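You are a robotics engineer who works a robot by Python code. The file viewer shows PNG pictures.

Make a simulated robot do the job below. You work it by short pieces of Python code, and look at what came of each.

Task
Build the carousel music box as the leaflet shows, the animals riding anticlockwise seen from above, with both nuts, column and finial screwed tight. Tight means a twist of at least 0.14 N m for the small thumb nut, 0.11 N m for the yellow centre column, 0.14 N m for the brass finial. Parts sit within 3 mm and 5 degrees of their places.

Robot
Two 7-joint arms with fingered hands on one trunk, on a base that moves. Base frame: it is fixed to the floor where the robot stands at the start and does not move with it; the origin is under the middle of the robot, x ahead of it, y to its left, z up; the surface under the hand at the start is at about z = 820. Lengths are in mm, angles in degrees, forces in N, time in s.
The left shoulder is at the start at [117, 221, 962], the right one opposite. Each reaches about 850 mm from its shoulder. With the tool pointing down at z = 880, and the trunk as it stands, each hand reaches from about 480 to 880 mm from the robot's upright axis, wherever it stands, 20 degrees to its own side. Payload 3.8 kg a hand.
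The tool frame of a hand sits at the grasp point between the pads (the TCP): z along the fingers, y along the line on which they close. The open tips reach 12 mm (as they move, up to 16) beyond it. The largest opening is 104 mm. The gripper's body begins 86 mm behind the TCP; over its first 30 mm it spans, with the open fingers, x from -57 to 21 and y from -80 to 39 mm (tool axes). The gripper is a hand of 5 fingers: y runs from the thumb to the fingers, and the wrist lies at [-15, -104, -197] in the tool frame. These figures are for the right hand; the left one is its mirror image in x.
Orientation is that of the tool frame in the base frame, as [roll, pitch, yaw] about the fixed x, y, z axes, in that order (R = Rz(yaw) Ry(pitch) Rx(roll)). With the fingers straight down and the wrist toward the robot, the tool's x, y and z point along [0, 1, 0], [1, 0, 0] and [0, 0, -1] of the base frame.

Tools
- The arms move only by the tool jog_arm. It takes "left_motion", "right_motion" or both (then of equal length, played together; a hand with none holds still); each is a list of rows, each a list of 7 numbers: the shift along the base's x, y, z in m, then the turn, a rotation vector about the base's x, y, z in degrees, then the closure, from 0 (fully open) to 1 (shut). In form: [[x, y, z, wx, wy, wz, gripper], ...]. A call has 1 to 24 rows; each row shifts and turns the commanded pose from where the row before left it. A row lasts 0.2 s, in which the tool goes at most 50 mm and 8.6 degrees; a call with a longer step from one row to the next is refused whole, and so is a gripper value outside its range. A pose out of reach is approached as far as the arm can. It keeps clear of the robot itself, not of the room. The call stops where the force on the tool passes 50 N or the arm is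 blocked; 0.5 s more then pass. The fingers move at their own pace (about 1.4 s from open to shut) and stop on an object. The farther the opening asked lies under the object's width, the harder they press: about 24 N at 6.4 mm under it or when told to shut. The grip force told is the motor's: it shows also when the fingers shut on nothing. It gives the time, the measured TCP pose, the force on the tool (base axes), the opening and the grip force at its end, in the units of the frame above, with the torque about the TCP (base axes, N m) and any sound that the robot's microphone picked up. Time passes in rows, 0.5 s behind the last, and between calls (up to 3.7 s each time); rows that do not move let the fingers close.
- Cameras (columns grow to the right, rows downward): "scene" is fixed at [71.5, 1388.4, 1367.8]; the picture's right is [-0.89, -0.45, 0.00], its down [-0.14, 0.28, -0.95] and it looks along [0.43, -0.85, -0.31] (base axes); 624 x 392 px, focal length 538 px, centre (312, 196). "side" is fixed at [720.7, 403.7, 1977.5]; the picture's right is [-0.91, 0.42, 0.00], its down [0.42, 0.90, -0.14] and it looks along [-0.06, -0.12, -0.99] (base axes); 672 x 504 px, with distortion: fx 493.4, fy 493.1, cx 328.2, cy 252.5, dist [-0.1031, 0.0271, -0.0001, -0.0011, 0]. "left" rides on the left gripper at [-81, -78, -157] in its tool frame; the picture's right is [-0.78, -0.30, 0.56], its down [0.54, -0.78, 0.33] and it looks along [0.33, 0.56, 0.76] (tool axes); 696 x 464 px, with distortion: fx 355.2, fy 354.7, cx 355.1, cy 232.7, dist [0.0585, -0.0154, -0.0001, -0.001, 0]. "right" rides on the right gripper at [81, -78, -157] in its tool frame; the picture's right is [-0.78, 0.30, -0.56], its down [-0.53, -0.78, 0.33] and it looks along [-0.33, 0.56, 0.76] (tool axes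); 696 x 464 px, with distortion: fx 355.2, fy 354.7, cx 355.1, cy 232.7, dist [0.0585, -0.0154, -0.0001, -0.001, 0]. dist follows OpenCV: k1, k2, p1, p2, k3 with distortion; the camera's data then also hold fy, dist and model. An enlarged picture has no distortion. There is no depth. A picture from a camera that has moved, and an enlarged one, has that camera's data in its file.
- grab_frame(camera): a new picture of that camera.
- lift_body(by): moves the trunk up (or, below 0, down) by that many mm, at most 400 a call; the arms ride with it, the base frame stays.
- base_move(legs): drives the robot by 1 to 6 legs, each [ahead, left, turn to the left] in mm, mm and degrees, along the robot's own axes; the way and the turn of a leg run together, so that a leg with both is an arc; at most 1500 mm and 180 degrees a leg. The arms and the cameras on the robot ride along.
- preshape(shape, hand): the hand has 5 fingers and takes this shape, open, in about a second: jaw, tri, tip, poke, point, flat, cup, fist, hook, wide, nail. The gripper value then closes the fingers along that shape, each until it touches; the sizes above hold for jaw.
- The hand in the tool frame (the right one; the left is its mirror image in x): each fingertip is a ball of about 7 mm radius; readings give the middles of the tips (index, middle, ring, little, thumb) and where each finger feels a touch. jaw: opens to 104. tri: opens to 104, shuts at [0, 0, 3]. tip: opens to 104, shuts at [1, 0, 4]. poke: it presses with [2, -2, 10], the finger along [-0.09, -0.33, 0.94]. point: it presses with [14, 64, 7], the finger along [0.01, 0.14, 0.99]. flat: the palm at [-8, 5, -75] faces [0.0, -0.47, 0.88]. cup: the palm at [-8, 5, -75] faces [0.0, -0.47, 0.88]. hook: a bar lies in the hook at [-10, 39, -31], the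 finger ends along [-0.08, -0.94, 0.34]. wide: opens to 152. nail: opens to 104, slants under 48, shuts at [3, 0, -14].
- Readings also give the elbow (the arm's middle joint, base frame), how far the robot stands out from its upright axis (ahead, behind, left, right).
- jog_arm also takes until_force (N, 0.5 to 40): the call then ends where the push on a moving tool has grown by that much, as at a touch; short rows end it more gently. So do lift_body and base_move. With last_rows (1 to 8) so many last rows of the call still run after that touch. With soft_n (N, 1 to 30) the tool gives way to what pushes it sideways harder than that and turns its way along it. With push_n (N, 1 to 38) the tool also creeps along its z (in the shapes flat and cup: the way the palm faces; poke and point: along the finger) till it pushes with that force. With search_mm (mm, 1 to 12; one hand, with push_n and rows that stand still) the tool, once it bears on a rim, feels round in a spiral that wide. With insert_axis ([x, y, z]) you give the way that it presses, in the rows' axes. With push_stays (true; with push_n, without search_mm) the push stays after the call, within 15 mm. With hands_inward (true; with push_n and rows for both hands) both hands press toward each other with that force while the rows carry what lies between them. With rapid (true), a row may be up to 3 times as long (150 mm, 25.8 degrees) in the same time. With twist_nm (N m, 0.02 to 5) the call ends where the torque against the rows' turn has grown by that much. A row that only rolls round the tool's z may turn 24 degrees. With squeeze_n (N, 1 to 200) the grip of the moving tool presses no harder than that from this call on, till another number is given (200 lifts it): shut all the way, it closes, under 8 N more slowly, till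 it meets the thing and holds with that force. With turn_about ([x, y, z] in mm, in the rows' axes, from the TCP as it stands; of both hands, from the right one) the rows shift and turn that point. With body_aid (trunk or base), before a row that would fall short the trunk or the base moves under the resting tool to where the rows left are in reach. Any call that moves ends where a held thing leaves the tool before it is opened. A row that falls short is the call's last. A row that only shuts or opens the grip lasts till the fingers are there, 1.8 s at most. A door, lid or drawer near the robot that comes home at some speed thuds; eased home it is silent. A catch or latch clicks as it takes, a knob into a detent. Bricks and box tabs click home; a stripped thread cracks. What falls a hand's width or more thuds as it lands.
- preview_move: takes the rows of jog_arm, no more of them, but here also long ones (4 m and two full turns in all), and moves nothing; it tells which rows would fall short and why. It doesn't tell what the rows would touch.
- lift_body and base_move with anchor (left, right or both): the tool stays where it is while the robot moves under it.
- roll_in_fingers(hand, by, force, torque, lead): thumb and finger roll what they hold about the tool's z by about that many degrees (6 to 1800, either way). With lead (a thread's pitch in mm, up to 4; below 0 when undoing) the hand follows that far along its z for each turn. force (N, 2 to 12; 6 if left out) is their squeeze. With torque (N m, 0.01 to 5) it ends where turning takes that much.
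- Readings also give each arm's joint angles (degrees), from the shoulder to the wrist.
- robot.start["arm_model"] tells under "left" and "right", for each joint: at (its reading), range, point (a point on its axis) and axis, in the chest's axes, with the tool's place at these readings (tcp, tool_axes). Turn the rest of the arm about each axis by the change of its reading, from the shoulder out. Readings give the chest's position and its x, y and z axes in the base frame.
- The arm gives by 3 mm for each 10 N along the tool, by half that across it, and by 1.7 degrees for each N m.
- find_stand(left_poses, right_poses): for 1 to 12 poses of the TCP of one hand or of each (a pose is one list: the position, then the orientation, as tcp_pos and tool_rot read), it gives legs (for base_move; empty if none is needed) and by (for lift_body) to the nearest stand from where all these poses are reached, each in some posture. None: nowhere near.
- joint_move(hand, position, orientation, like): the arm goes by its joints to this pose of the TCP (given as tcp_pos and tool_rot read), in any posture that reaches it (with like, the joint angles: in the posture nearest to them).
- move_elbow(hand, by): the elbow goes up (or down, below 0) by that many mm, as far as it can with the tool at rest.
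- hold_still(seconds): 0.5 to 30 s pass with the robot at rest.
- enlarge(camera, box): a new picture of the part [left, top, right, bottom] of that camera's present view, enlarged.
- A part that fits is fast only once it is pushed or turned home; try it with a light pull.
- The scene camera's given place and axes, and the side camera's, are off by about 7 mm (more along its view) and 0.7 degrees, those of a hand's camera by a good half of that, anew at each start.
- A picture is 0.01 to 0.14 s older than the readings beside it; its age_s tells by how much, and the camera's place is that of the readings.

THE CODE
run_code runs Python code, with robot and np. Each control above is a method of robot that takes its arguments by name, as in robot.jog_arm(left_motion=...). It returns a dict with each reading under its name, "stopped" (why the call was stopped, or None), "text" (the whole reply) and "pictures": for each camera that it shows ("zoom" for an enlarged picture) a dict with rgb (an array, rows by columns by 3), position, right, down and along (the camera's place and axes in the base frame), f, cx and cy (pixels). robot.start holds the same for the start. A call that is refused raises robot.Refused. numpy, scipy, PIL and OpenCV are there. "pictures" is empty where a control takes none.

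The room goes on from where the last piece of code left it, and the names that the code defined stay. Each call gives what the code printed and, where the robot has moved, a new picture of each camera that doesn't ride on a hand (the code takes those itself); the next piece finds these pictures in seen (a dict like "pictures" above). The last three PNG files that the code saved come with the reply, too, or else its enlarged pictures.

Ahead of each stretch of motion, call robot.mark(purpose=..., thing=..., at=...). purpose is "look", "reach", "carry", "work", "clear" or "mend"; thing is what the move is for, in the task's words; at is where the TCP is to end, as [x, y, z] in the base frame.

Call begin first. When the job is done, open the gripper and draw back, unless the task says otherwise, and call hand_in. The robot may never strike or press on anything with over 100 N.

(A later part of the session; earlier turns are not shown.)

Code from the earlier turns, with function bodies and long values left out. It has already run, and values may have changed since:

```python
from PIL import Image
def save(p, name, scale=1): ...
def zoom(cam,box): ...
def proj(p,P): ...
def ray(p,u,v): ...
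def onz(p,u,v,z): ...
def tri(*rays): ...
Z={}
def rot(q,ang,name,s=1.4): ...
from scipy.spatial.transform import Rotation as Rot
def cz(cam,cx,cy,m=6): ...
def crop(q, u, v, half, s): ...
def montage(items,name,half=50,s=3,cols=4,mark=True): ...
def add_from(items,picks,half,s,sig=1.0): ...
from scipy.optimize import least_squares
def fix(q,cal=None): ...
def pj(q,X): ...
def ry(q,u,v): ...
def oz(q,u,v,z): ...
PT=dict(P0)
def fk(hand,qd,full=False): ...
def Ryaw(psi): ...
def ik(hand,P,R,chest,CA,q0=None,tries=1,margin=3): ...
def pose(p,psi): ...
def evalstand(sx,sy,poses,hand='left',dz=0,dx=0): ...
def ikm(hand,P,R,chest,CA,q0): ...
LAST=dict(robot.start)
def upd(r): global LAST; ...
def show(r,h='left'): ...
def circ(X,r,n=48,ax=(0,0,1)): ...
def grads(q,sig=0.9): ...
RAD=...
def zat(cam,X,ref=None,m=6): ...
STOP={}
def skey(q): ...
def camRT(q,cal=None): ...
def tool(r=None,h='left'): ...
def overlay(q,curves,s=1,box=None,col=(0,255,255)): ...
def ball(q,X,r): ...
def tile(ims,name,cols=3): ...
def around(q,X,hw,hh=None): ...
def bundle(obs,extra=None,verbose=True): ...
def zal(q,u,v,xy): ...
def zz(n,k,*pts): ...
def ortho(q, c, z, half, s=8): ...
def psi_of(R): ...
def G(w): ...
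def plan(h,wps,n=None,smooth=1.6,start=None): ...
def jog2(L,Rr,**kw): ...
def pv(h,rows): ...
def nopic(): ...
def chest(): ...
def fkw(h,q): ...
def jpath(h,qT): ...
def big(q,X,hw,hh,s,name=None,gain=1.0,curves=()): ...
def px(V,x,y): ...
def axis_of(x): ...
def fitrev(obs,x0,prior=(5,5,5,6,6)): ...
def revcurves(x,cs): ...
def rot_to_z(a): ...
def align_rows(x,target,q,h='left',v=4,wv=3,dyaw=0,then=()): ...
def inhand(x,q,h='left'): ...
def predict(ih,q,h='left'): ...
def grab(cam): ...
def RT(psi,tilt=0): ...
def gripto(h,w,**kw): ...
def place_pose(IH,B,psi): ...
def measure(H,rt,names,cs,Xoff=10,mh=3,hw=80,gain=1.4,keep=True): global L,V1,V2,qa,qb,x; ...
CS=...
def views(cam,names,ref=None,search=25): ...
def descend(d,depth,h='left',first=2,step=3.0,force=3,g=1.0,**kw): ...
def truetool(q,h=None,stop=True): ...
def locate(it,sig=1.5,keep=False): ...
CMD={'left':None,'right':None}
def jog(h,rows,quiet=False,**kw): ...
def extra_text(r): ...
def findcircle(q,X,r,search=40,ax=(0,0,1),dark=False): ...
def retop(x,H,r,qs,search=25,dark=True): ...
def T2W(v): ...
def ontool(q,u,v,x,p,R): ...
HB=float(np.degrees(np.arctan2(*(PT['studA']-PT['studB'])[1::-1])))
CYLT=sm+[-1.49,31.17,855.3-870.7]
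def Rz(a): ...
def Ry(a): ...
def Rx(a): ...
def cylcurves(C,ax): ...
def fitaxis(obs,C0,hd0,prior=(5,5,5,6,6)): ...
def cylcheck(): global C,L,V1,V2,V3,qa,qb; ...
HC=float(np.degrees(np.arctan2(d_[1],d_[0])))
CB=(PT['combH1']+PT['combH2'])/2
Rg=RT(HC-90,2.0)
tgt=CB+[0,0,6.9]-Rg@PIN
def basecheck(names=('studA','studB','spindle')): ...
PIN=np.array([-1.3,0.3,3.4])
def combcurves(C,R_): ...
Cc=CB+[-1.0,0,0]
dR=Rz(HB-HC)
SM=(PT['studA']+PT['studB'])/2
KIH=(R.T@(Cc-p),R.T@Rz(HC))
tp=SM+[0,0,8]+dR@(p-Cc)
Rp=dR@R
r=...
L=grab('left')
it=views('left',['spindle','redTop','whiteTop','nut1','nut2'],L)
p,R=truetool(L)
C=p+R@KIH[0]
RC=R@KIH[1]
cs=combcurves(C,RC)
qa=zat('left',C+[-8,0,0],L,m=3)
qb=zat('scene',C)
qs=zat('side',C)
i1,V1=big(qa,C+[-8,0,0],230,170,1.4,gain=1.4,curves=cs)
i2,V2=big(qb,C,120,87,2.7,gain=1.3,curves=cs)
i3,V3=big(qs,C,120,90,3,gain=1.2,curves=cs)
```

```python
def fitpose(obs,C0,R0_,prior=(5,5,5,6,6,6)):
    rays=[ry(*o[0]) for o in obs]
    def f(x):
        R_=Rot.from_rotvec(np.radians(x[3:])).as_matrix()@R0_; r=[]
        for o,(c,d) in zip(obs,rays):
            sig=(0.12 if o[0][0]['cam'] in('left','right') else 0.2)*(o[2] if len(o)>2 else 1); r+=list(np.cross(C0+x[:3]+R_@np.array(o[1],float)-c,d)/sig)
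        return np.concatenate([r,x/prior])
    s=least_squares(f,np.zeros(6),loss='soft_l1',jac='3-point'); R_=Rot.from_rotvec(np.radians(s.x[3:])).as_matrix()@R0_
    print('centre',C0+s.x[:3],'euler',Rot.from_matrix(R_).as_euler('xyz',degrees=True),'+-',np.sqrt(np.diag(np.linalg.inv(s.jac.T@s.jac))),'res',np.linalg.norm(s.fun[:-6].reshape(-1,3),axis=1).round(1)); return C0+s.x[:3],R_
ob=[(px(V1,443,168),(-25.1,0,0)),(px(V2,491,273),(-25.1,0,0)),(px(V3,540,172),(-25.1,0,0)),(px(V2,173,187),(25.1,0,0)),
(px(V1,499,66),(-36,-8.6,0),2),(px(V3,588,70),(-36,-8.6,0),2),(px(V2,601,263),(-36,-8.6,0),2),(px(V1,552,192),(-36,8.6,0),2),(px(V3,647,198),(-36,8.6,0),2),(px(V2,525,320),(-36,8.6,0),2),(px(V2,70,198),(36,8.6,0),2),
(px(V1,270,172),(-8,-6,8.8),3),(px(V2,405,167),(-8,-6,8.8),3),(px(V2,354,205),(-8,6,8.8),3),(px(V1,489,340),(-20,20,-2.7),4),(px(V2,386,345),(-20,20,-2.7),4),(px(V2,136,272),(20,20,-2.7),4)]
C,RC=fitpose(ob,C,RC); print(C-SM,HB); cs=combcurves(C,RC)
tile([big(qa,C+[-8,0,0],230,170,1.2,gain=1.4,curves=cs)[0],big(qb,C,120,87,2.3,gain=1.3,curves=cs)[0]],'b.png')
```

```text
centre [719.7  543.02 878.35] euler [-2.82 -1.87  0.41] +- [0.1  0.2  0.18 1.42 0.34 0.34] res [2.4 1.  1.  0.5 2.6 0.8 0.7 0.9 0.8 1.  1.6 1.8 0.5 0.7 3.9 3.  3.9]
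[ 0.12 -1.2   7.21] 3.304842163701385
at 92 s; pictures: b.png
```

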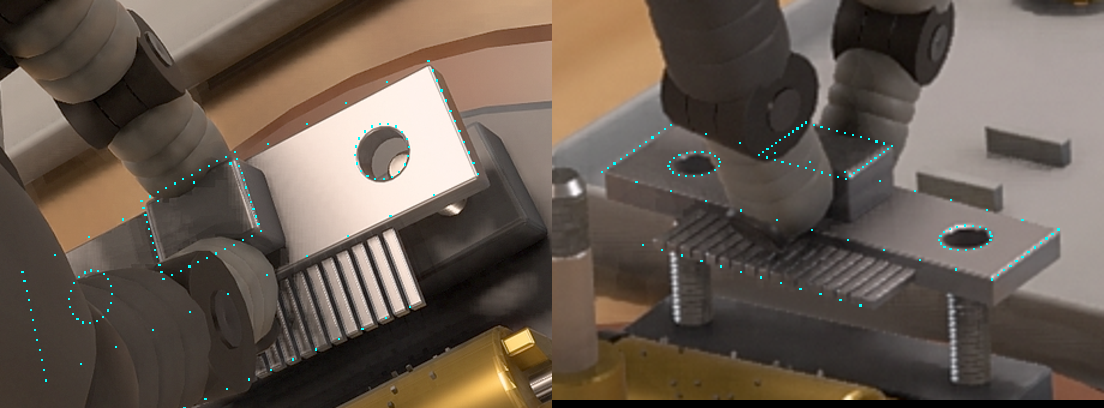

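```python
def loc_comb(a,b): X,e=tri(ry(Z['tray_sd'],a[0]/1.8,a[1]/1.8),ry(Z['t2_sc'],b[0]/2,b[1]/2)); return Rz(HC).T@(X-CB),e
for a,b in [((905,391),(728,600)),((952,481),(645,686)),((866,372),(704,547)),((827,389),(621,531)),((949,533),(546,704)),((910,551),(458,686))]: print(loc_comb(a,b))
nopic()
```

```text
(array([-22.17,  19.32,  -3.23]), [0.29, 0.29])
(array([17.78, 19.76, -2.85]), [0.57, 0.57])
(array([-35.74,   8.45,  -0.42]), [0.31, 0.31])
(array([-36.44,  -8.8 ,  -0.9 ]), [0.0, 0.0])
(array([35.59,  8.53, -0.73]), [0.19, 0.19])
(array([35.24, -8.84, -1.05]), [0.18, 0.18])
at 92 s; pictures: n.png
```

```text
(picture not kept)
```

```python
ob=[(px(V1,443,168),(-25.1,0,0)),(px(V2,491,273),(-25.1,0,0)),(px(V3,540,172),(-25.1,0,0)),(px(V2,173,187),(25.1,0,0)),
(px(V1,499,66),(-36,-8.6,-.3),2),(px(V3,588,70),(-36,-8.6,-.3),2),(px(V2,601,263),(-36,-8.6,-.3),2),(px(V1,552,192),(-36,8.6,-.3),2),(px(V3,647,198),(-36,8.6,-.3),2),(px(V2,525,320),(-36,8.6,-.3),2),(px(V2,70,198),(36,8.6,-.3),2),
(px(V1,270,172),(-8,-6,8.8),3),(px(V2,405,167),(-8,-6,8.8),3),(px(V2,354,205),(-8,6,8.8),3),(px(V1,489,340),(-22,19.5,-2.7),3),(px(V2,386,345),(-22,19.5,-2.7),3),(px(V2,136,272),(17.9,19.5,-2.7),3)]
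C,RC=fitpose(ob,C,RC); print(C-SM,HB)
KIH=(R.T@(C-p),R.T@RC)
def pose_rows(C,RC,Ct,RCt,q,v=3,wv=2.5,then=()):
    p,R=truetool(q); dR=RCt@RC.T; return plan(q['cam'],[dict(p=np.array(Ct)+dR@(p-C),R=dR@R,v=v,wv=wv)]+list(then),start=(p,R),smooth=0.8)
r=jog('left',pose_rows(C,RC,SM+[0,0,6],Rz(HB),L),until_force=4)
def combcheck():
    global L,qa,qb,qs,V1,V2,V3,C,RC
    L=grab('left'); it=views('left',['spindle','nut1','nut2'],L); locate(it); p,R=truetool(L); C=p+R@KIH[0]; RC=R@KIH[1]; cs=combcurves(C,RC)[:4]; print('pred',C-SM,Rot.from_matrix(RC).as_euler('xyz',degrees=True))
    qa=zat('left',C+[-8,0,0],L,m=3); qb=zat('scene',C); qs=zat('side',C)
    i1,V1=big(qa,C+[-8,0,0],200,150,1.2,gain=1.4,curves=cs); i2,V2=big(qb,C,120,87,2,gain=1.3,curves=cs); i3,V3=big(qs,C+[-25,0,0],45,45,4,gain=1.2,curves=cs); tile([i1,i2,i3],'b.png')
combcheck()
```

```text
centre [719.71 543.06 878.42] euler [-1.27 -1.78  0.34] +- [0.11 0.21 0.18 1.28 0.32 0.34] res [2.3 0.6 1.4 0.3 1.6 0.8 1.7 0.8 0.9 1.1 1.6 2.2 0.5 0.9 1.3 1.2 2.3]
[ 0.12 -1.16  7.28] 3.304842163701385
t 92.5 stop: None | pos [720.6, 543.4, 885.3] rot [179.6, 1.7, 6.6] F [-0.2, -0.4, -0.4] M [0.02, 0.01, 0.02] w 8.6 g 14.2
  > left_touch: [[-1.5, 5.8, 4.3], -, -, -, [-0.1, -6.0, 2.2]]
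  read-cmd [-0.78 -0.97 -1.13]
stop [ 0.65  1.87 -0.73] res {'nut1': 0.4, 'nut2': 1.3}
pred [-0.01 -0.59  5.71] [ 0.01 -0.02  3.41]
at 93 s; pictures: scene, side, b.png
```

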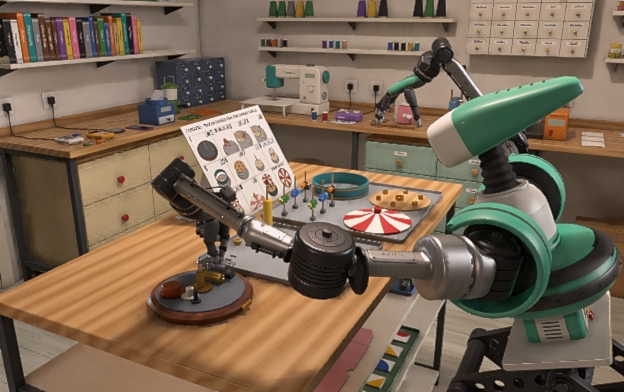

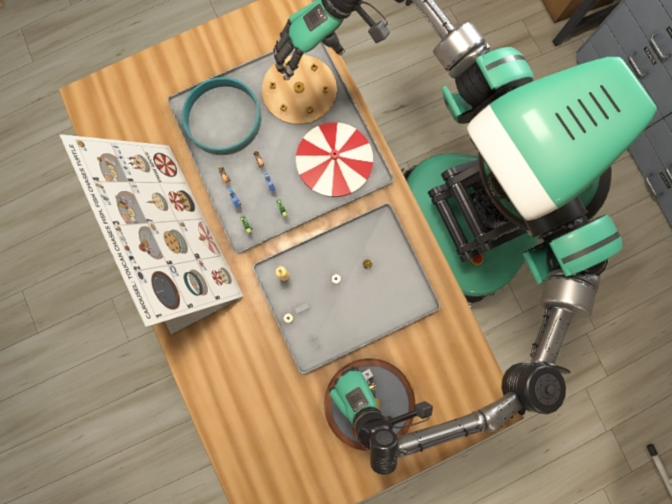

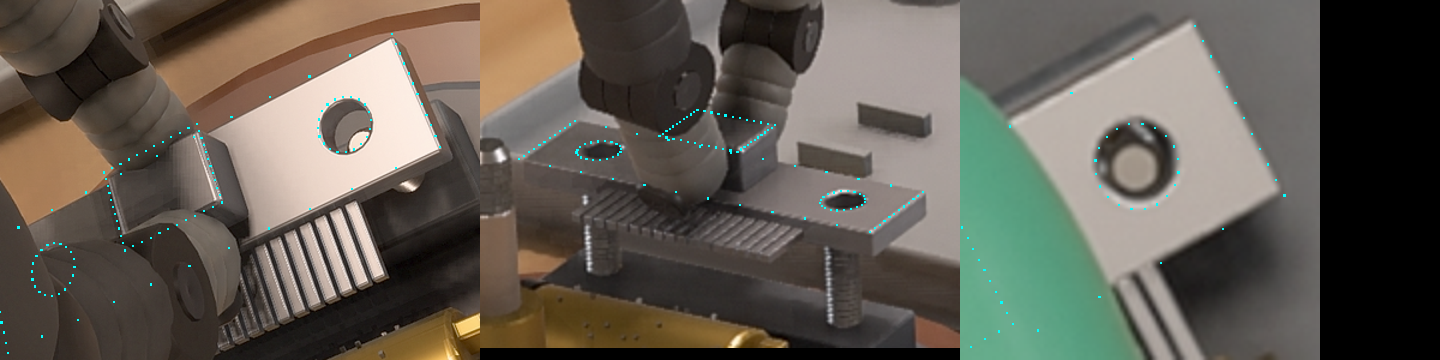

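```python
rows=[[0.0001,0.001,-0.0002,0,0,0,1]]+[[0,0,-0.0015,0,0,0,1]]*3+[[0,0,-0.0026,0,0,0,1]]*5
r=jog('left',rows,until_force=4); combcheck()
```

```text
t 94.6 stop: None | pos [719.9, 543.8, 870.4] rot [179.6, 1.6, 6.5] F [0.0, 0.1, -0.8] M [0.0, 0.0, -0.02] w 8.6 g 14.3
  > left_touch: [[-1.4, 6.1, 3.7], -, -, -, [-1.1, -6.2, 3.3]]
  read-cmd [-1.58 -1.57  1.67]
stop [ 0.4   1.02 -0.77] res {'nut1': 0.6, 'nut2': 1.5}
pred [ -0.2    0.96 -10.02] [ 0.14 -0.07  3.35]
at 95 s; pictures: scene, side, b.png
```

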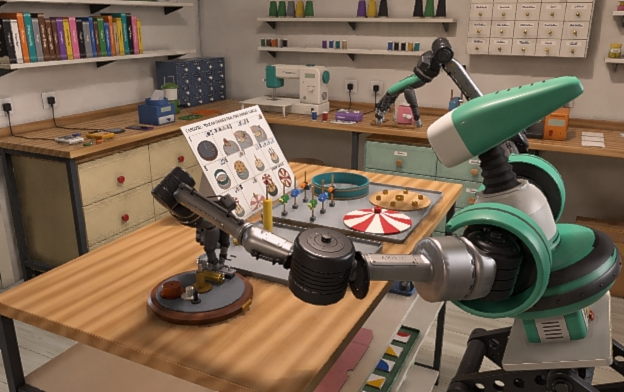

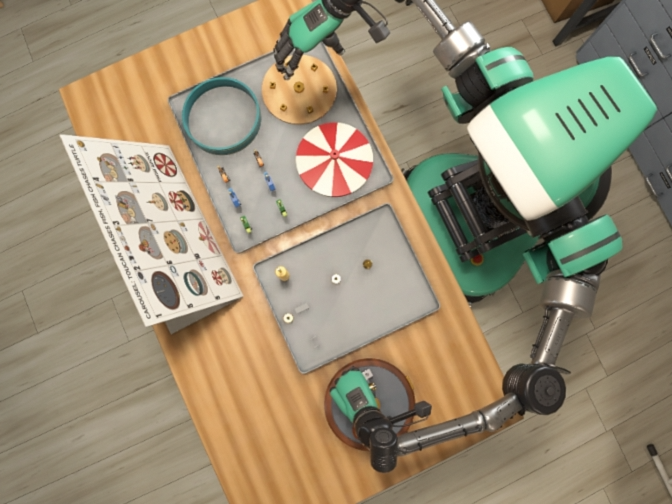

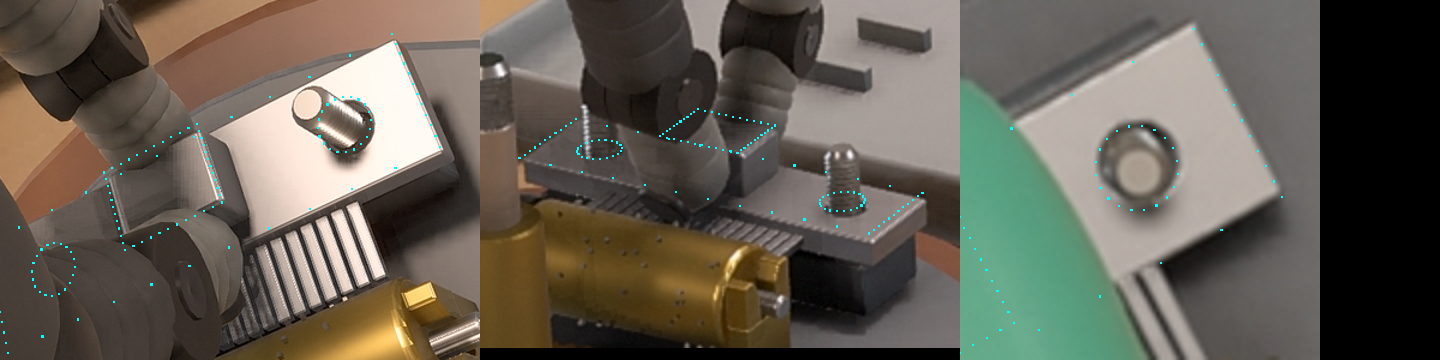

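```python
CMD['left']=(CMD['left'][0]+[0,0,0.3],CMD['left'][1])
robot.mark(purpose='clear',thing='comb',at=[719,540,915])
r=jog('left',[[0,0,-0.0006,0,0,0,1.0],[0,0,0,0,0,0,G(17)]],quiet=True); show(r)
robot.mark(purpose='reach',thing='thumb nut',at=[666,318,837])
print(PT['nut1'],PT['nut2'])
Rg=RT(-60,1.2); tgt=PT['nut1']+[0,0,-4.6]-Rg@PIN
wps=[dict(d=[0,0,30],v=18),dict(d=[-10,-50,15],g=G(34)),dict(p=tgt+[3,10,50],R=Rg),dict(p=tgt+[0,0,16],v=18)]
r=jog('left',plan('left',wps,start=CMD['left'])); print(r['left_joint angles'])
L=grab('left'); it=views('left',['nut1','nut2'],L); locate(it); p,R=truetool(L); print('cam-cmd',p-CMD['left'][0]); save(L,'a.png')
tile([Image.fromarray(zat('side',CYLT)['rgb']),Image.fromarray(zat('scene',CYLT+[0,0,10])['rgb'])],'b.png'); basecheck()
```

```text
t 96.0 stop: None | pos [719.8, 543.2, 868.4] rot [179.6, 1.6, 6.5] F [-0.5, -0.5, 0.7] M [0.05, -0.02, 0.0] w 14.9 g 0.1
[666.96 318.57 838.29] [804.77 355.94 838.26]
t 98.5 stop: None | pos [666.8, 316.3, 855.7] rot [179.2, 0.5, 29.6] F [-0.3, -0.2, 0.7] M [0.0, 0.0, 0.0] w 34.0 g 0.2
  read-cmd [-1.1  -3.24  2.61]
[128.2, 41.7, -95.7, 97.2, 106.4, -55.8, -5.7]
stop [0.4  1.85 1.98] res {'nut1': 1.0, 'nut2': 2.7}
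cam-cmd [ 0.07 -0.79  3.3 ]
studA [-0.1   0.05]; studB [-0.03  0.07]; spindle [-0.03  0.46];
at 99 s; pictures: scene, side, a.png, b.png
```

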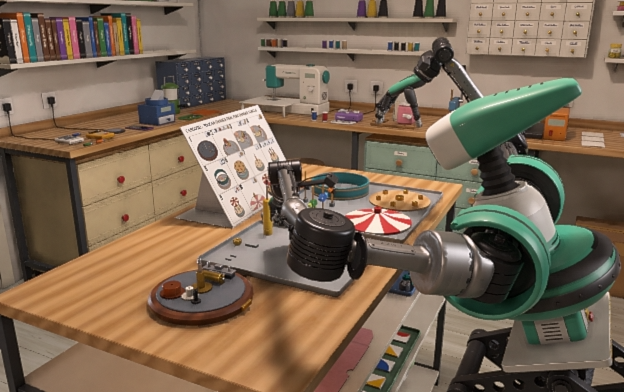

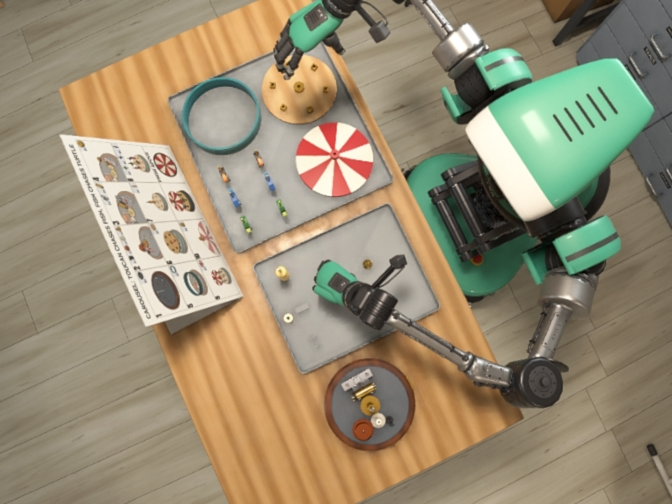

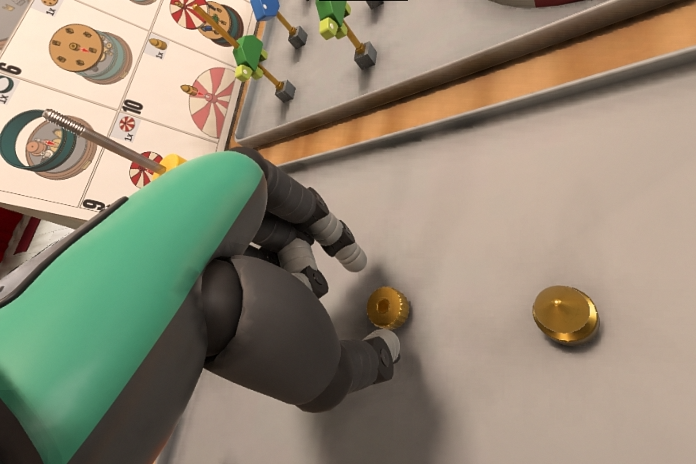

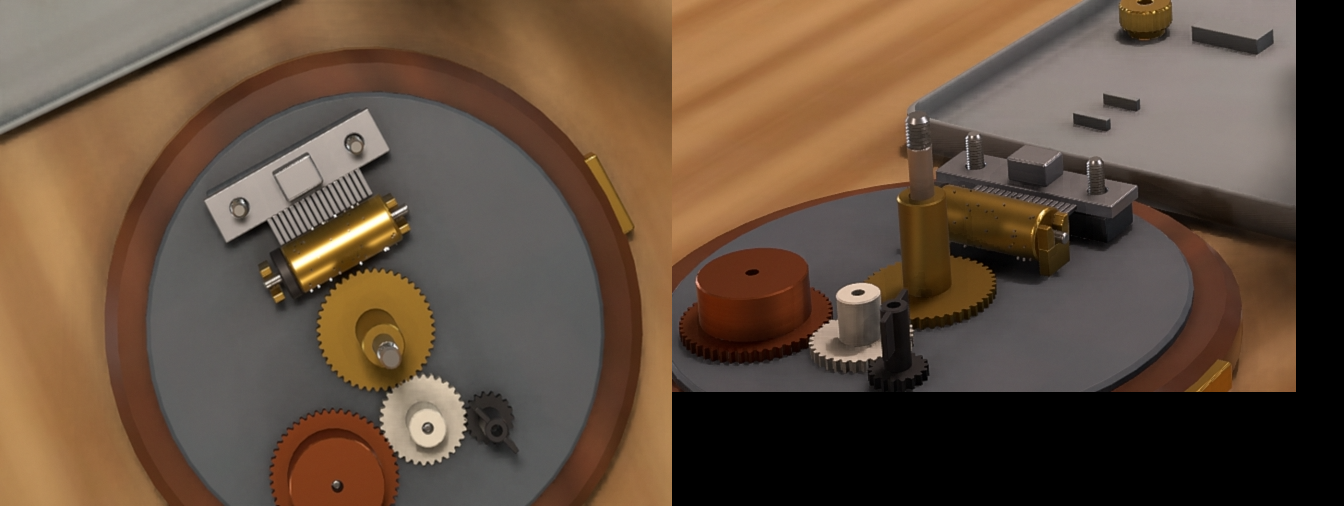

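```python
r=jog('left',plan('left',[dict(p=tgt,v=8,g=G(31))],start=CMD['left'],smooth=1))
L=grab('left'); it=views('left',['nut1'],L); locate(it); p,R=truetool(L); print('true-tgt',p-tgt,R.T@(tgt-p))
qa=zat('left',PT['nut1'],L,m=4); overlay(qa,[ball(qa,p+R@(np.array(LAST['left_fingertips'][i])+[-.9,.4,0]),7) for i in (0,4)]+[circ(PT['nut1'],10.9),circ(PT['nut1'],3.3)],1).save('a.png')
```

```text
t 99.6 stop: None | pos [666.9, 318.1, 839.2] rot [179.1, 0.5, 29.6] F [-0.7, 0.5, 0.1] M [0.04, 0.0, 0.0] w 32.6 g 0.1
  read-cmd [-1.   -1.44  2.11]
stop [0.64 0.8  0.22] res {'nut1': 0.3}
true-tgt [0.29 0.88 2.05] [-0.67  0.6   2.06]
at 100 s; pictures: scene, side, a.png
```

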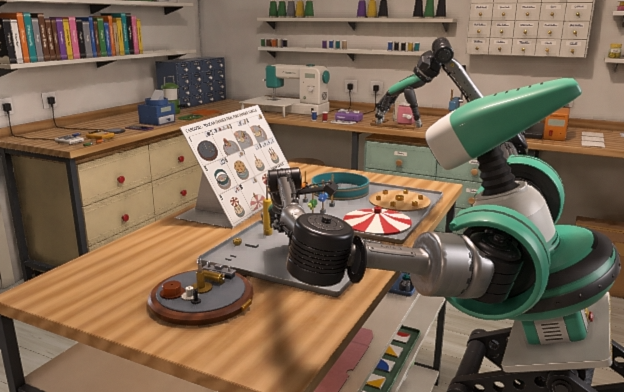

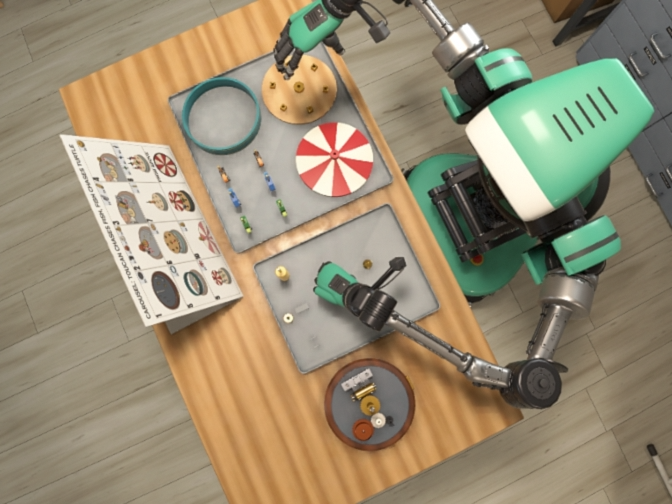

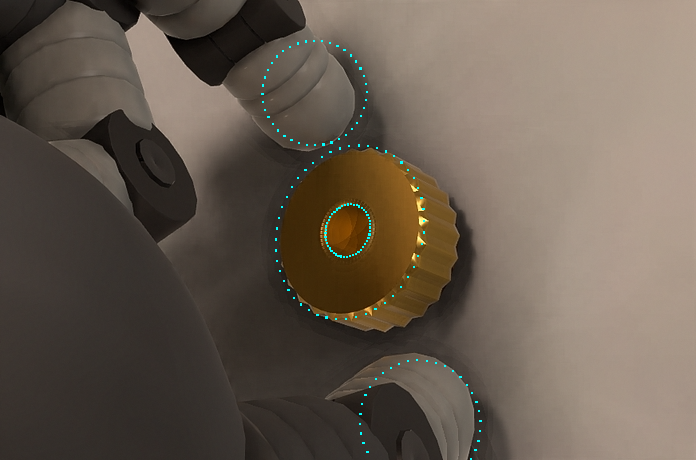

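```python
PIN=np.array([-0.9,0.2,3.4]); CMD['left']=(CMD['left'][0]+[0,0,1.0],CMD['left'][1])
r=jog('left',[[-0.0002,-0.0005,-0.002,0,0,0,G(30)],[0,0,0,0,0,0,1.0]],squeeze_n=10); print(r['left_fingertips'])
L=grab('left'); p,R=truetool(L); qa=zat('left',PT['nut1'],L); (u,v),s_=findcircle(qa,PT['nut1'],3.3,40); T=oz(qa,u,v,PT['nut1'][2]); x=np.r_[T-[0,0,14],0,0]; IH=inhand(x,L); print(T-PT['nut1'],IH)
assert r['left_width']>14 and abs(IH[0][2]-12.8)<2.5
robot.mark(purpose='carry',thing='thumb nut',at=[694,543,884])
tp,Rp=place_pose(IH,PT['studB']+[0,0,2.5],-87)
r=jog('left',plan('left',[dict(d=[0,0,30],v=18),dict(p=tp+[-5,-40,30],R=Rp),dict(p=tp+[0,0,15],v=20),dict(p=tp,v=10)],start=CMD['left']))
CS['nut']=[(3.5,14),(10.3,14),(10.9,5.3),(7.3,0)]
def measure(H,rt,names,cs,Xoff=10,mh=3,hw=80,gain=1.4,keep=False,dark=True):
    global L,qa,qb,x,V1,V2
    L=grab('left'); it=views('left',names,L); locate(it,keep=keep); x=predict(IH,L); T=x[:3]+axis_of(x)*H
    qa=zat('left',T,L,m=6); qb=zat('scene',T); x=retop(x,H,rt,[qa,qb],dark=dark); X=x[:3]+[0,0,Xoff]; qa=zat('left',X,L,m=mh); c=revcurves(x,cs)
    i1,V1=big(qa,X,200,150,1.5,gain=gain,curves=c); i2,V2=big(qb,X,hw,hw*.75,300/hw,gain=gain,curves=c); tile([i1,i2],'b.png'); print('x',x); return x
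x=measure(14,3.3,['spindle','nut2','studA'],CS['nut'],Xoff=4,mh=5,hw=60,dark=False); print(x[:3]-PT['studB']); save(L,'a.png')
```

```text
t 100.8 stop: None | pos [667.7, 318.8, 837.1] rot [179.1, 0.5, 29.6] F [0.3, -0.2, -0.2] M [0.01, 0.01, 0.03] w 20.8 g 9.8
  > left_touch: [[-2.3, 12.1, 2.6], -, -, -, [-0.5, -10.2, 3.5]]
  read-cmd [-0.   -0.24  1.01]
[[-1.8, 17.5, 3.0], [9.2, -2.8, -48.4], [25.2, -6.6, -58.0], [36.4, -9.1, -63.0], [-0.4, -15.3, 3.2]]
[-1.71 -1.92  0.  ] (array([-2.93,  1.24, 12.49]), array([-0.01,  0.01, -1.  ]))
t 103.5 stop: None | pos [697.1, 545.5, 885.4] rot [179.5, 0.8, 2.9] F [0.1, 0.5, -0.2] M [0.01, 0.0, 0.03] w 19.7 g 10.3
  > left_touch: [[0.2, 12.4, 3.0], -, -, -, [0.1, -8.6, 3.1]]
  read-cmd [-0.47  1.17 -0.71]
drop nut2 28
stop [0.54 1.63 0.05] res {'studA': 0.3}
top shift [-0.01 -0.07  0.49] [0.21, 0.21]
x [694.09 545.14 873.42   0.27  -0.24]
[-0.5   2.37  2.26]
at 104 s; pictures: scene, side, b.png, a.png
```

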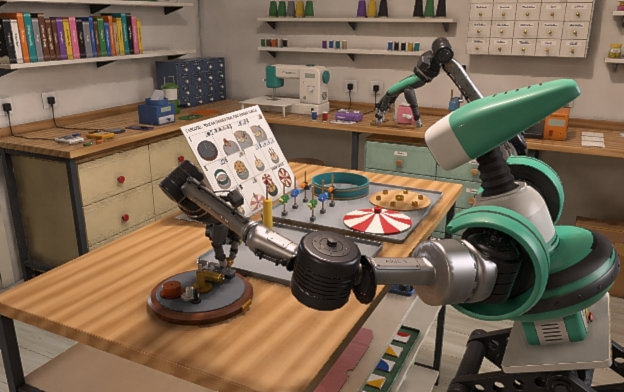

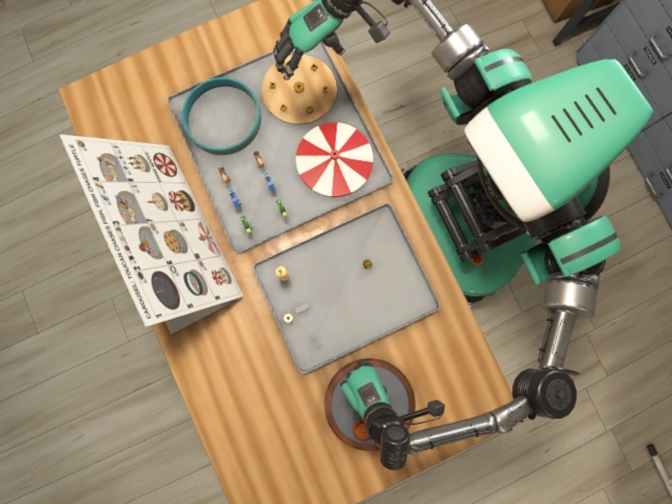

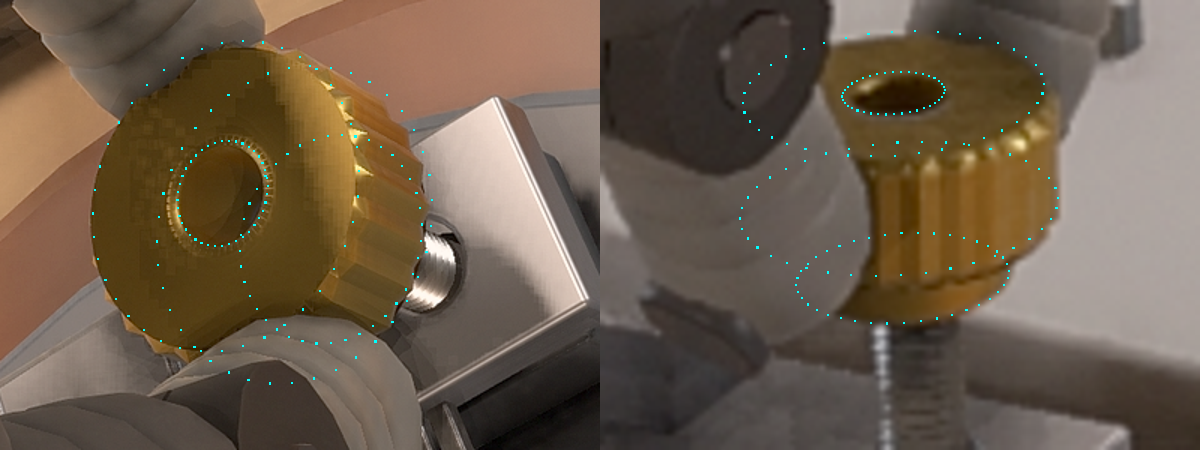

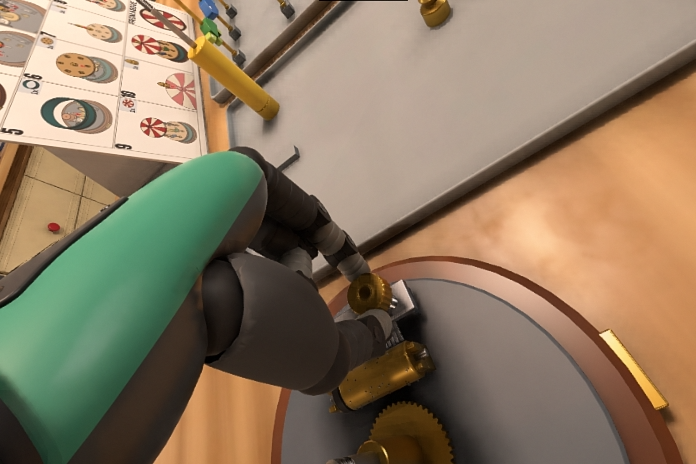

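```python
STOP.pop(skey(L),None)
X=x[:3]+[0,0,8]; qs=zat('side',X); i3,V3=big(qs,X,70,70,4,gain=1.2,curves=revcurves(x,[(10.9,13),(3.5,14)]))
qa=zat('left',PT['studB']+[-3,14,-10],L,m=3.5); i1,V1=big(qa,PT['studB']+[-3,14,-10],230,215,1.3,gain=1.4)
qb=zat('scene',X); i2,V2=big(qb,X+[0,10,-14],90,90,3.1,gain=1.4); tile([i1,i2],'a.png'); i3.save('b.png')
```

```text
at 104 s; pictures: a.png, b.png
```

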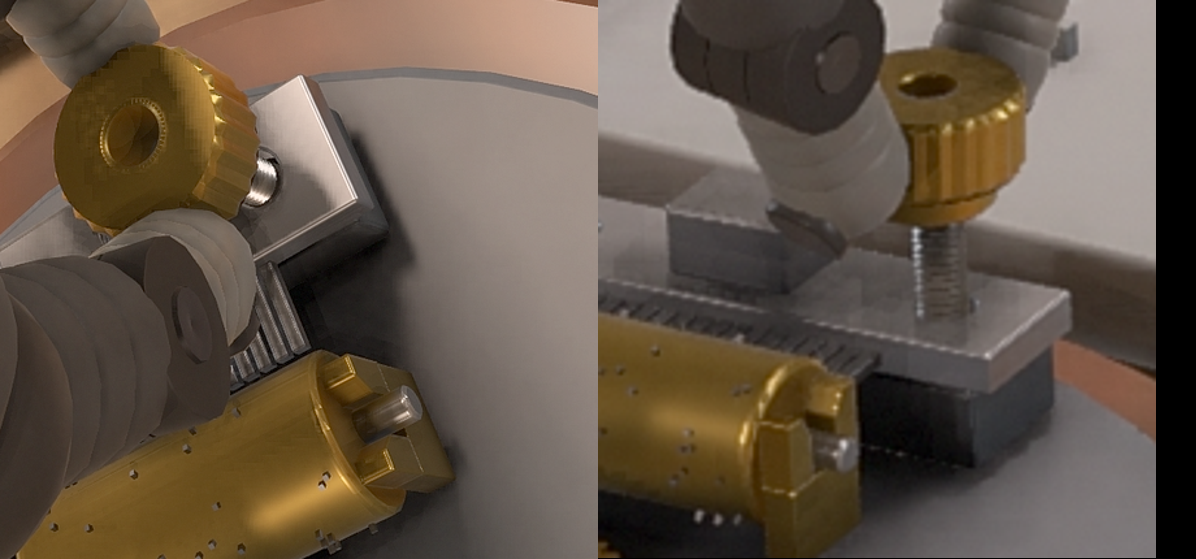

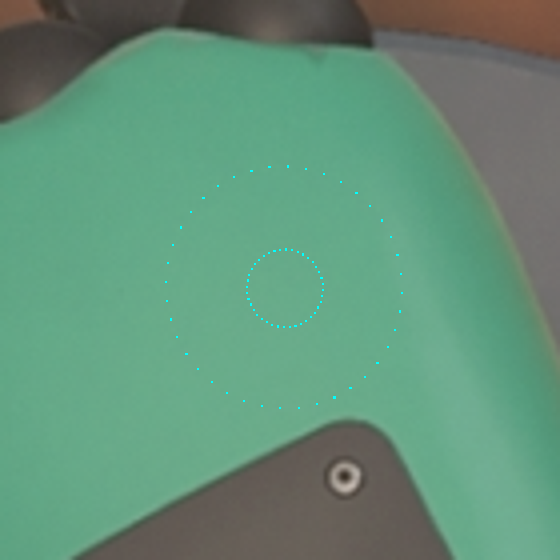

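```python
PT['cc1']=oz(*px(V2,471,291),859.4); PT['cc2']=oz(*px(V2,391,358),859.4); PT['axl']=oz(*px(V2,247,455),855.75)
PT['bB-']=CYLT+Rz(HB)@[-27.2,-5.2,6.2]; PT['bB+']=CYLT+Rz(HB)@[-27.2,5.2,6.2]; PT['bA-']=CYLT+Rz(HB)@[27.2,-5.2,6.2]; PT['bA+']=CYLT+Rz(HB)@[27.2,5.2,6.2]
for k in ('cc1','cc2'): print(k,Rz(-HB)@(PT[k]-SM))
print('axl',Rz(-HB)@(PT['axl']-CYLT))
it=[(n,*px(V1,*p_)) for n,p_ in [('cc1',(302,76)),('cc2',(358,201)),('bB-',(339,372)),('bB+',(375,465)),('axl',(410,404))]]
locate(it,sig=2)
T,e=tri(ry(*px(V1,133,135)),ry(*px(V2,329,84))); print('top',T-PT['studB'],e)
qa6=zat('left',T,L); x=retop(np.r_[T-[0,0,14],0,0],14,3.5,[qa6,qb],dark=False); print(x[:3]-PT['studB'])
cs=revcurves(x,CS['nut'])+[circ(PT['studB']-[0,0,11.5],3),circ(PT['studB']-[0,0,5],3)]
tile([big(qa,PT['studB']+[0,0,6],130,130,2,gain=1.4,curves=cs)[0],big(qb,PT['studB']+[0,0,2],52,52,5,gain=1.4,curves=cs)[0]],'a.png')
```

```text
cc1 [-36.36  -8.23 -11.74]
cc2 [-37.03   9.86 -11.74]
axl [-31.43  -0.8    0.01]
drop cc2 7
stop [0.69 0.33 0.1 ] res {'cc1': 2.0, 'bB-': 1.7, 'bB+': 1.0, 'axl': 2.4}
top [ 0.42  0.55 15.33] [0.05, 0.05]
top shift [ 0.29 -0.17 -0.19] [0.02, 0.02]
[0.72 0.38 1.14]
at 104 s; pictures: a.png
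```

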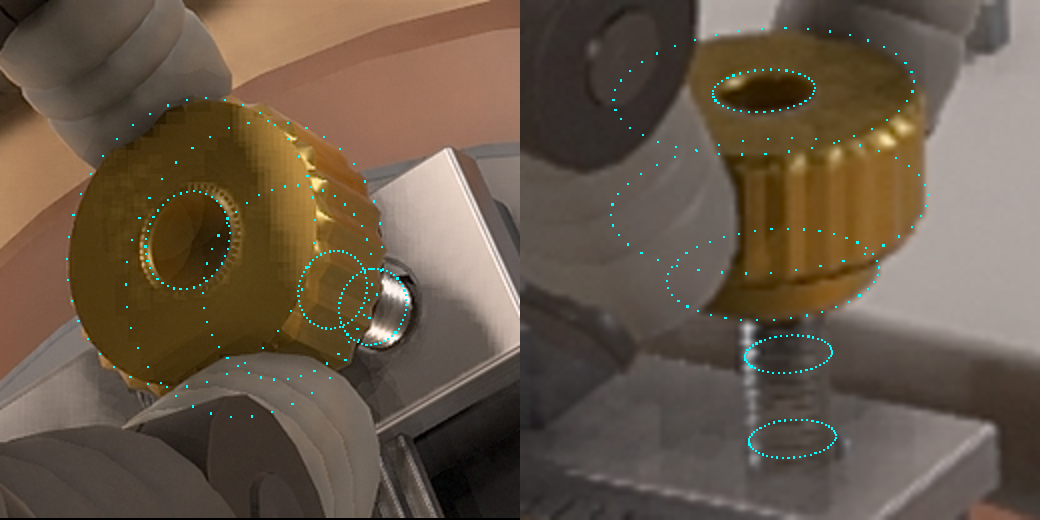

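```python
x[:3]=PT['studB']+[0.6,0.45,1.2]; IH=inhand(x,L); print(IH,LAST['left_fingertips'])
rows=[[-0.0006,-0.0005,-0.0003,0,0,0,1]]+[[0,0,-0.0012,0,0,0,1]]*10
r=jog('left',rows,until_force=3)
def nutlook(stud,zb=None,H=14):
    global L,qa,qb,V1,V2
    L=grab('left'); S_=PT[stud]; X=S_+[0,0,2]; qa=zat('left',X,L,m=4); qb=zat('scene',X)
    best=None
    for zt in np.arange(1.5,17,1.0):
        (u,v),s_=findcircle(qb,S_+[0,0,zt],3.5,2,dark=False)
        if best is None or s_>best[0]: best=(s_,u,v)
    z,lat=zal(qb,best[1],best[2],S_); print('nut top',z,'over stud top',round(z-S_[2],1),'lateral',lat,'score',round(best[0],2))
    cs=revcurves(np.r_[S_[:2],z-14,0,0],CS['nut'])
    i1,V1=big(qa,X,170,130,1.6,gain=1.4); i2,V2=big(qb,X,65,50,4.2,gain=1.4,curves=cs); tile([i1,i2],'b.png')
nutlook('studB')
```

```text
(array([-2.01,  1.95, 13.12]), array([-0.01,  0.01, -1.  ])) [[-0.3, 15.4, 3.0], [8.6, -1.5, -59.1], [24.5, -4.9, -65.1], [37.3, -5.7, -70.8], [-0.1, -14.6, 3.1]]
t 106.4 stop: stopped in row 11 (left hand): the force on the tool changed by as much as was asked; the commanded pose now lies on the row's line, as far along as the tool got | pos [695.8, 544.3, 875.9] rot [179.5, 0.8, 2.9] F [-0.9, 1.5, 0.0] M [0.0, 0.01, -0.02] w 19.9 g 9.7
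  > left_touch: [[-0.3, 11.7, 2.8], -, -, -, [0.1, -9.3, 3.2]]
  read-cmd [0. 0. 0.]
nut top 877.1 over stud top 5.9 lateral 0.3 score 1.12
at 106 s; pictures: scene, side, b.png
```

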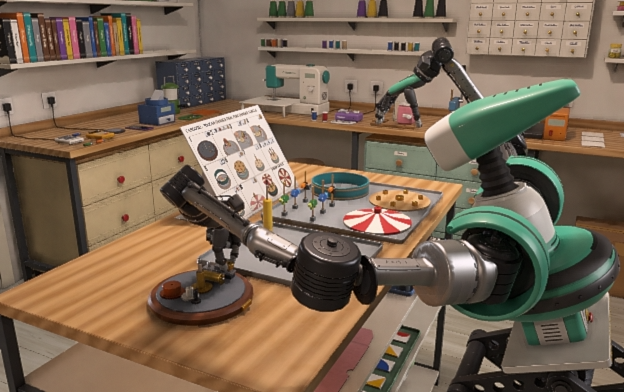

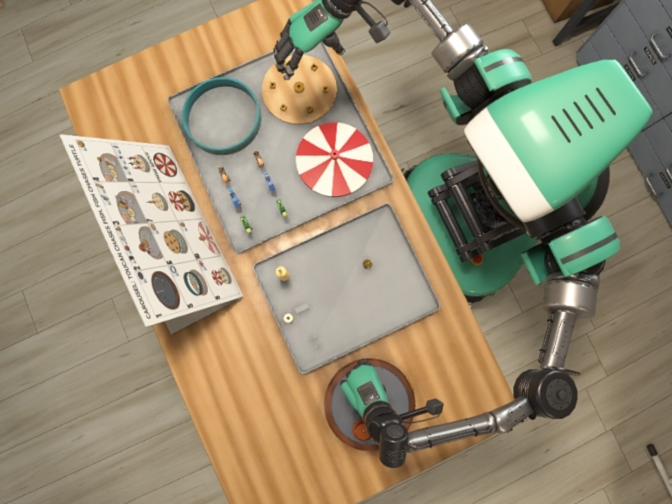

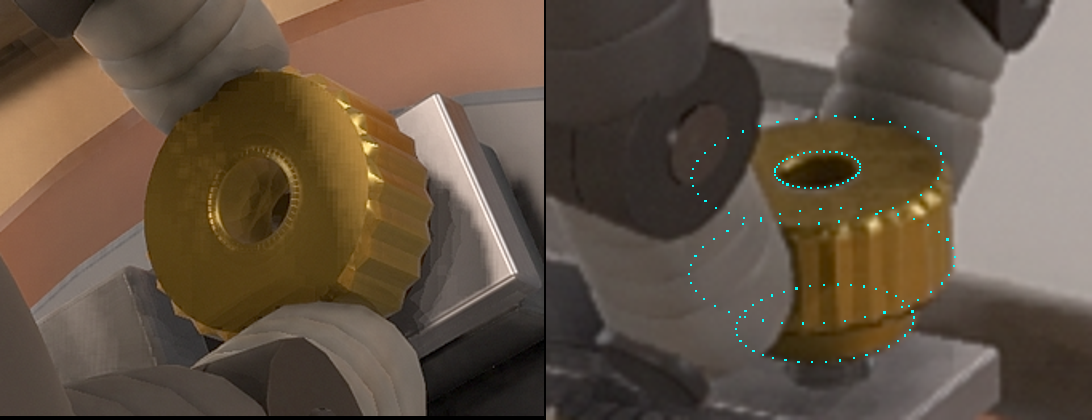

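```python
robot.mark(purpose='work',thing='thumb nut',at=[696,544,873])
r=upd(robot.roll_in_fingers(hand='left',by=540,force=8,torque=0.18,lead=1.2)); show(r); extra_text(r); print(r['left_fingertips'])
CMD['left']=tool(); nutlook('studB')
```

```text
t 134.6 stop: None | pos [697.3, 542.4, 873.5] rot [179.5, 0.8, 2.9] F [0.3, 0.1, 0.5] M [-0.01, 0.0, 0.0] w 29.9 g 0.1
  > fingers rolled: 538.0
  > strokes: 14
[[-2.1, 20.3, 2.5], [8.1, -3.0, -50.8], [24.6, -5.6, -58.8], [36.8, -7.4, -64.7], [2.0, -19.7, 3.3]]
nut top 875.0 over stud top 3.8 lateral 0.3 score 1.18
at 135 s; pictures: scene, side, b.png
```

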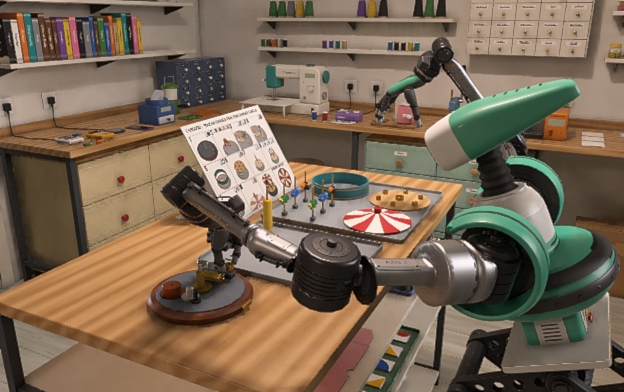

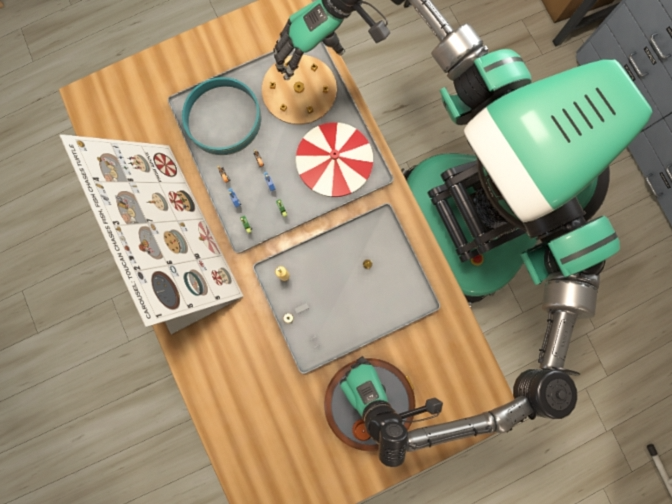

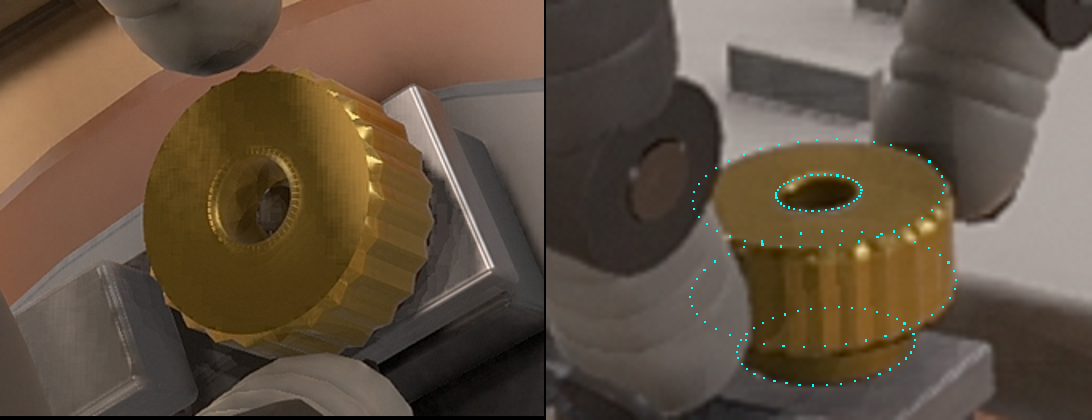

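```python
r=upd(robot.roll_in_fingers(hand='left',by=720,force=10,torque=0.19,lead=1.5)); show(r); extra_text(r); print(r['left_fingertips'])
CMD['left']=tool(); nutlook('studB'); basecheck(('studA',))
```

```text
t 203.4 stop: the twist at the wrist rose to the torque asked for | pos [702.0, 541.1, 875.6] rot [179.8, 1.1, 23.2] F [-0.1, 0.3, 1.4] M [0.04, 0.0, 0.0] w 35.2 g 0.2
  > left_touch: [-, -, -, -, [5.0, -30.1, 12.5]]
  > fingers rolled: 690.0
  > strokes: 20
  > stopped: the twist at the wrist rose to the torque asked for
[[-0.6, 26.4, 4.5], [7.4, -3.0, -46.8], [25.8, -6.8, -54.8], [35.7, -8.1, -61.7], [-1.2, -27.7, 4.1]]
nut top 880.6 over stud top 9.4 lateral -0.4 score 0.96
studA [ 2.51 -2.5 ];
at 203 s; pictures: scene, side, b.png
```

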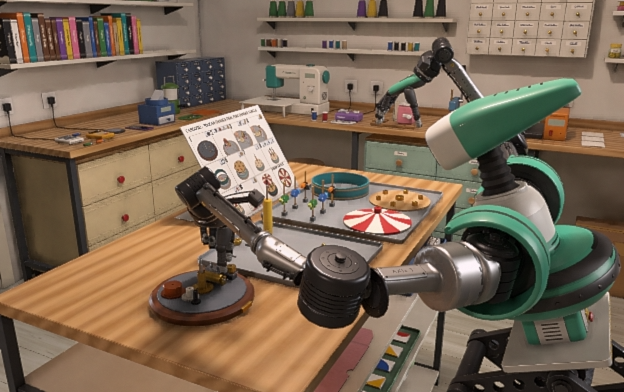

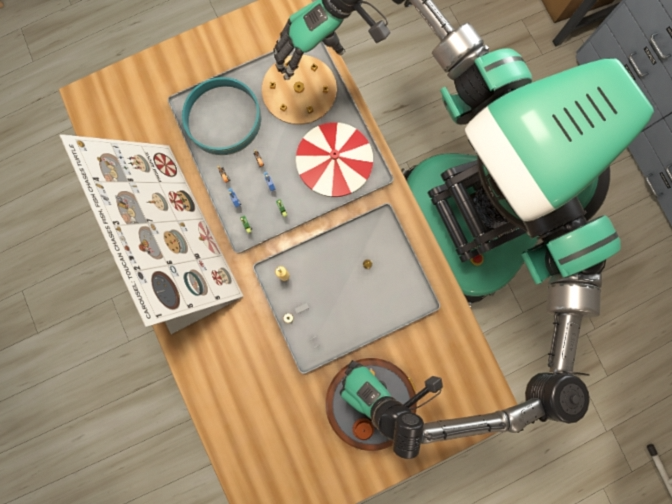

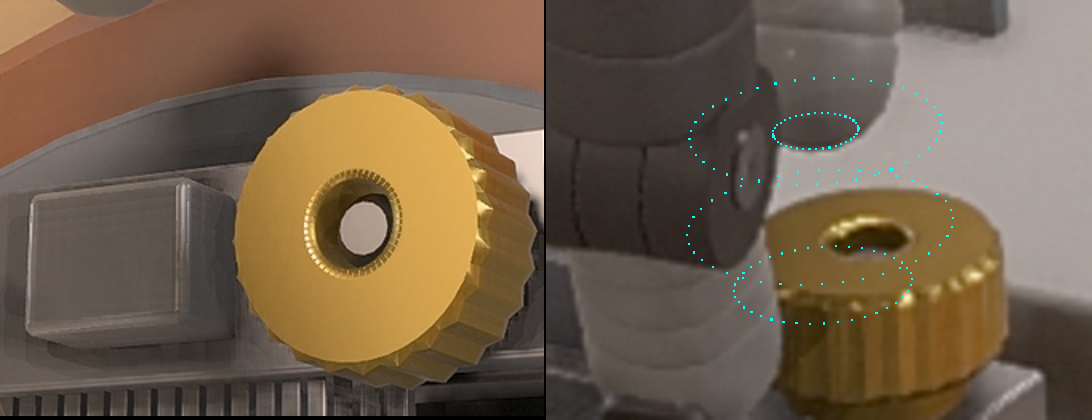

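```python
print(r['text'][:900])
qs=zat('side',PT['spindle']-[0,0,60],m=5); qb=zat('scene',PT['spindle']-[0,0,50],m=5.5)
cs=[circ(PT[k],RAD[k]) for k in ('spindle','studA','redTop','whiteTop','govTop')]
overlay(qs,cs,1.4).save('a.png'); overlay(qb,cs,1.8).save('b.png'); save(zat('left',PT['studB']+[10,20,-10],L,m=2),'c.png',1.3)
```

```text
time: 203.4
left_tcp_pos: [702.0, 541.1, 875.6]
left_tool_rot: [179.8, 1.1, 23.2]
left_ft_force: [-0.1, 0.3, 1.4]
left_moment: [0.04, 0.0, 0.0]
left_width: 35.2
left_grasp_force: 0.2
left_shape: tip
left_fingertips: [[-0.6, 26.4, 4.5], [7.4, -3.0, -46.8], [25.8, -6.8, -54.8], [35.7, -8.1, -61.7], [-1.2, -27.7, 4.1]]
left_touch: [-, -, -, -, [5.0, -30.1, 12.5]]
left_joint angles: [120.2, 57.4, -82.7, 77.5, 118.2, -78.7, -44.9]
left_elbow: [371.7, 732.4, 988.3]
right_tcp_pos: [539.3, -70.9, 1085.5]
right_tool_rot: [179.9, -0.1, 89.9]
right_ft_force: [0.6, 0.1, -0.4]
right_moment: [0.01, -0.01, -0.03]
right_width: 103.6
right_grasp_force: 0.1
right_shape: jaw
right_fingertips: [[5.8, 58.0, 2.1], [-11.3, 59.3, 4.2], [-27.6, 59.4, 0.1], [-43.1, 56.4, -19.1], [-0.4, -59.1, 1.4]]
right_joint angles: [147.6, 74.3, -70.6, 103.7, -86.1, 107.4, -150.1]
right_elbow: [266.6, -215.9, 1030.6]
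trunk tra
at 203 s; pictures: a.png, b.png, c.png
```

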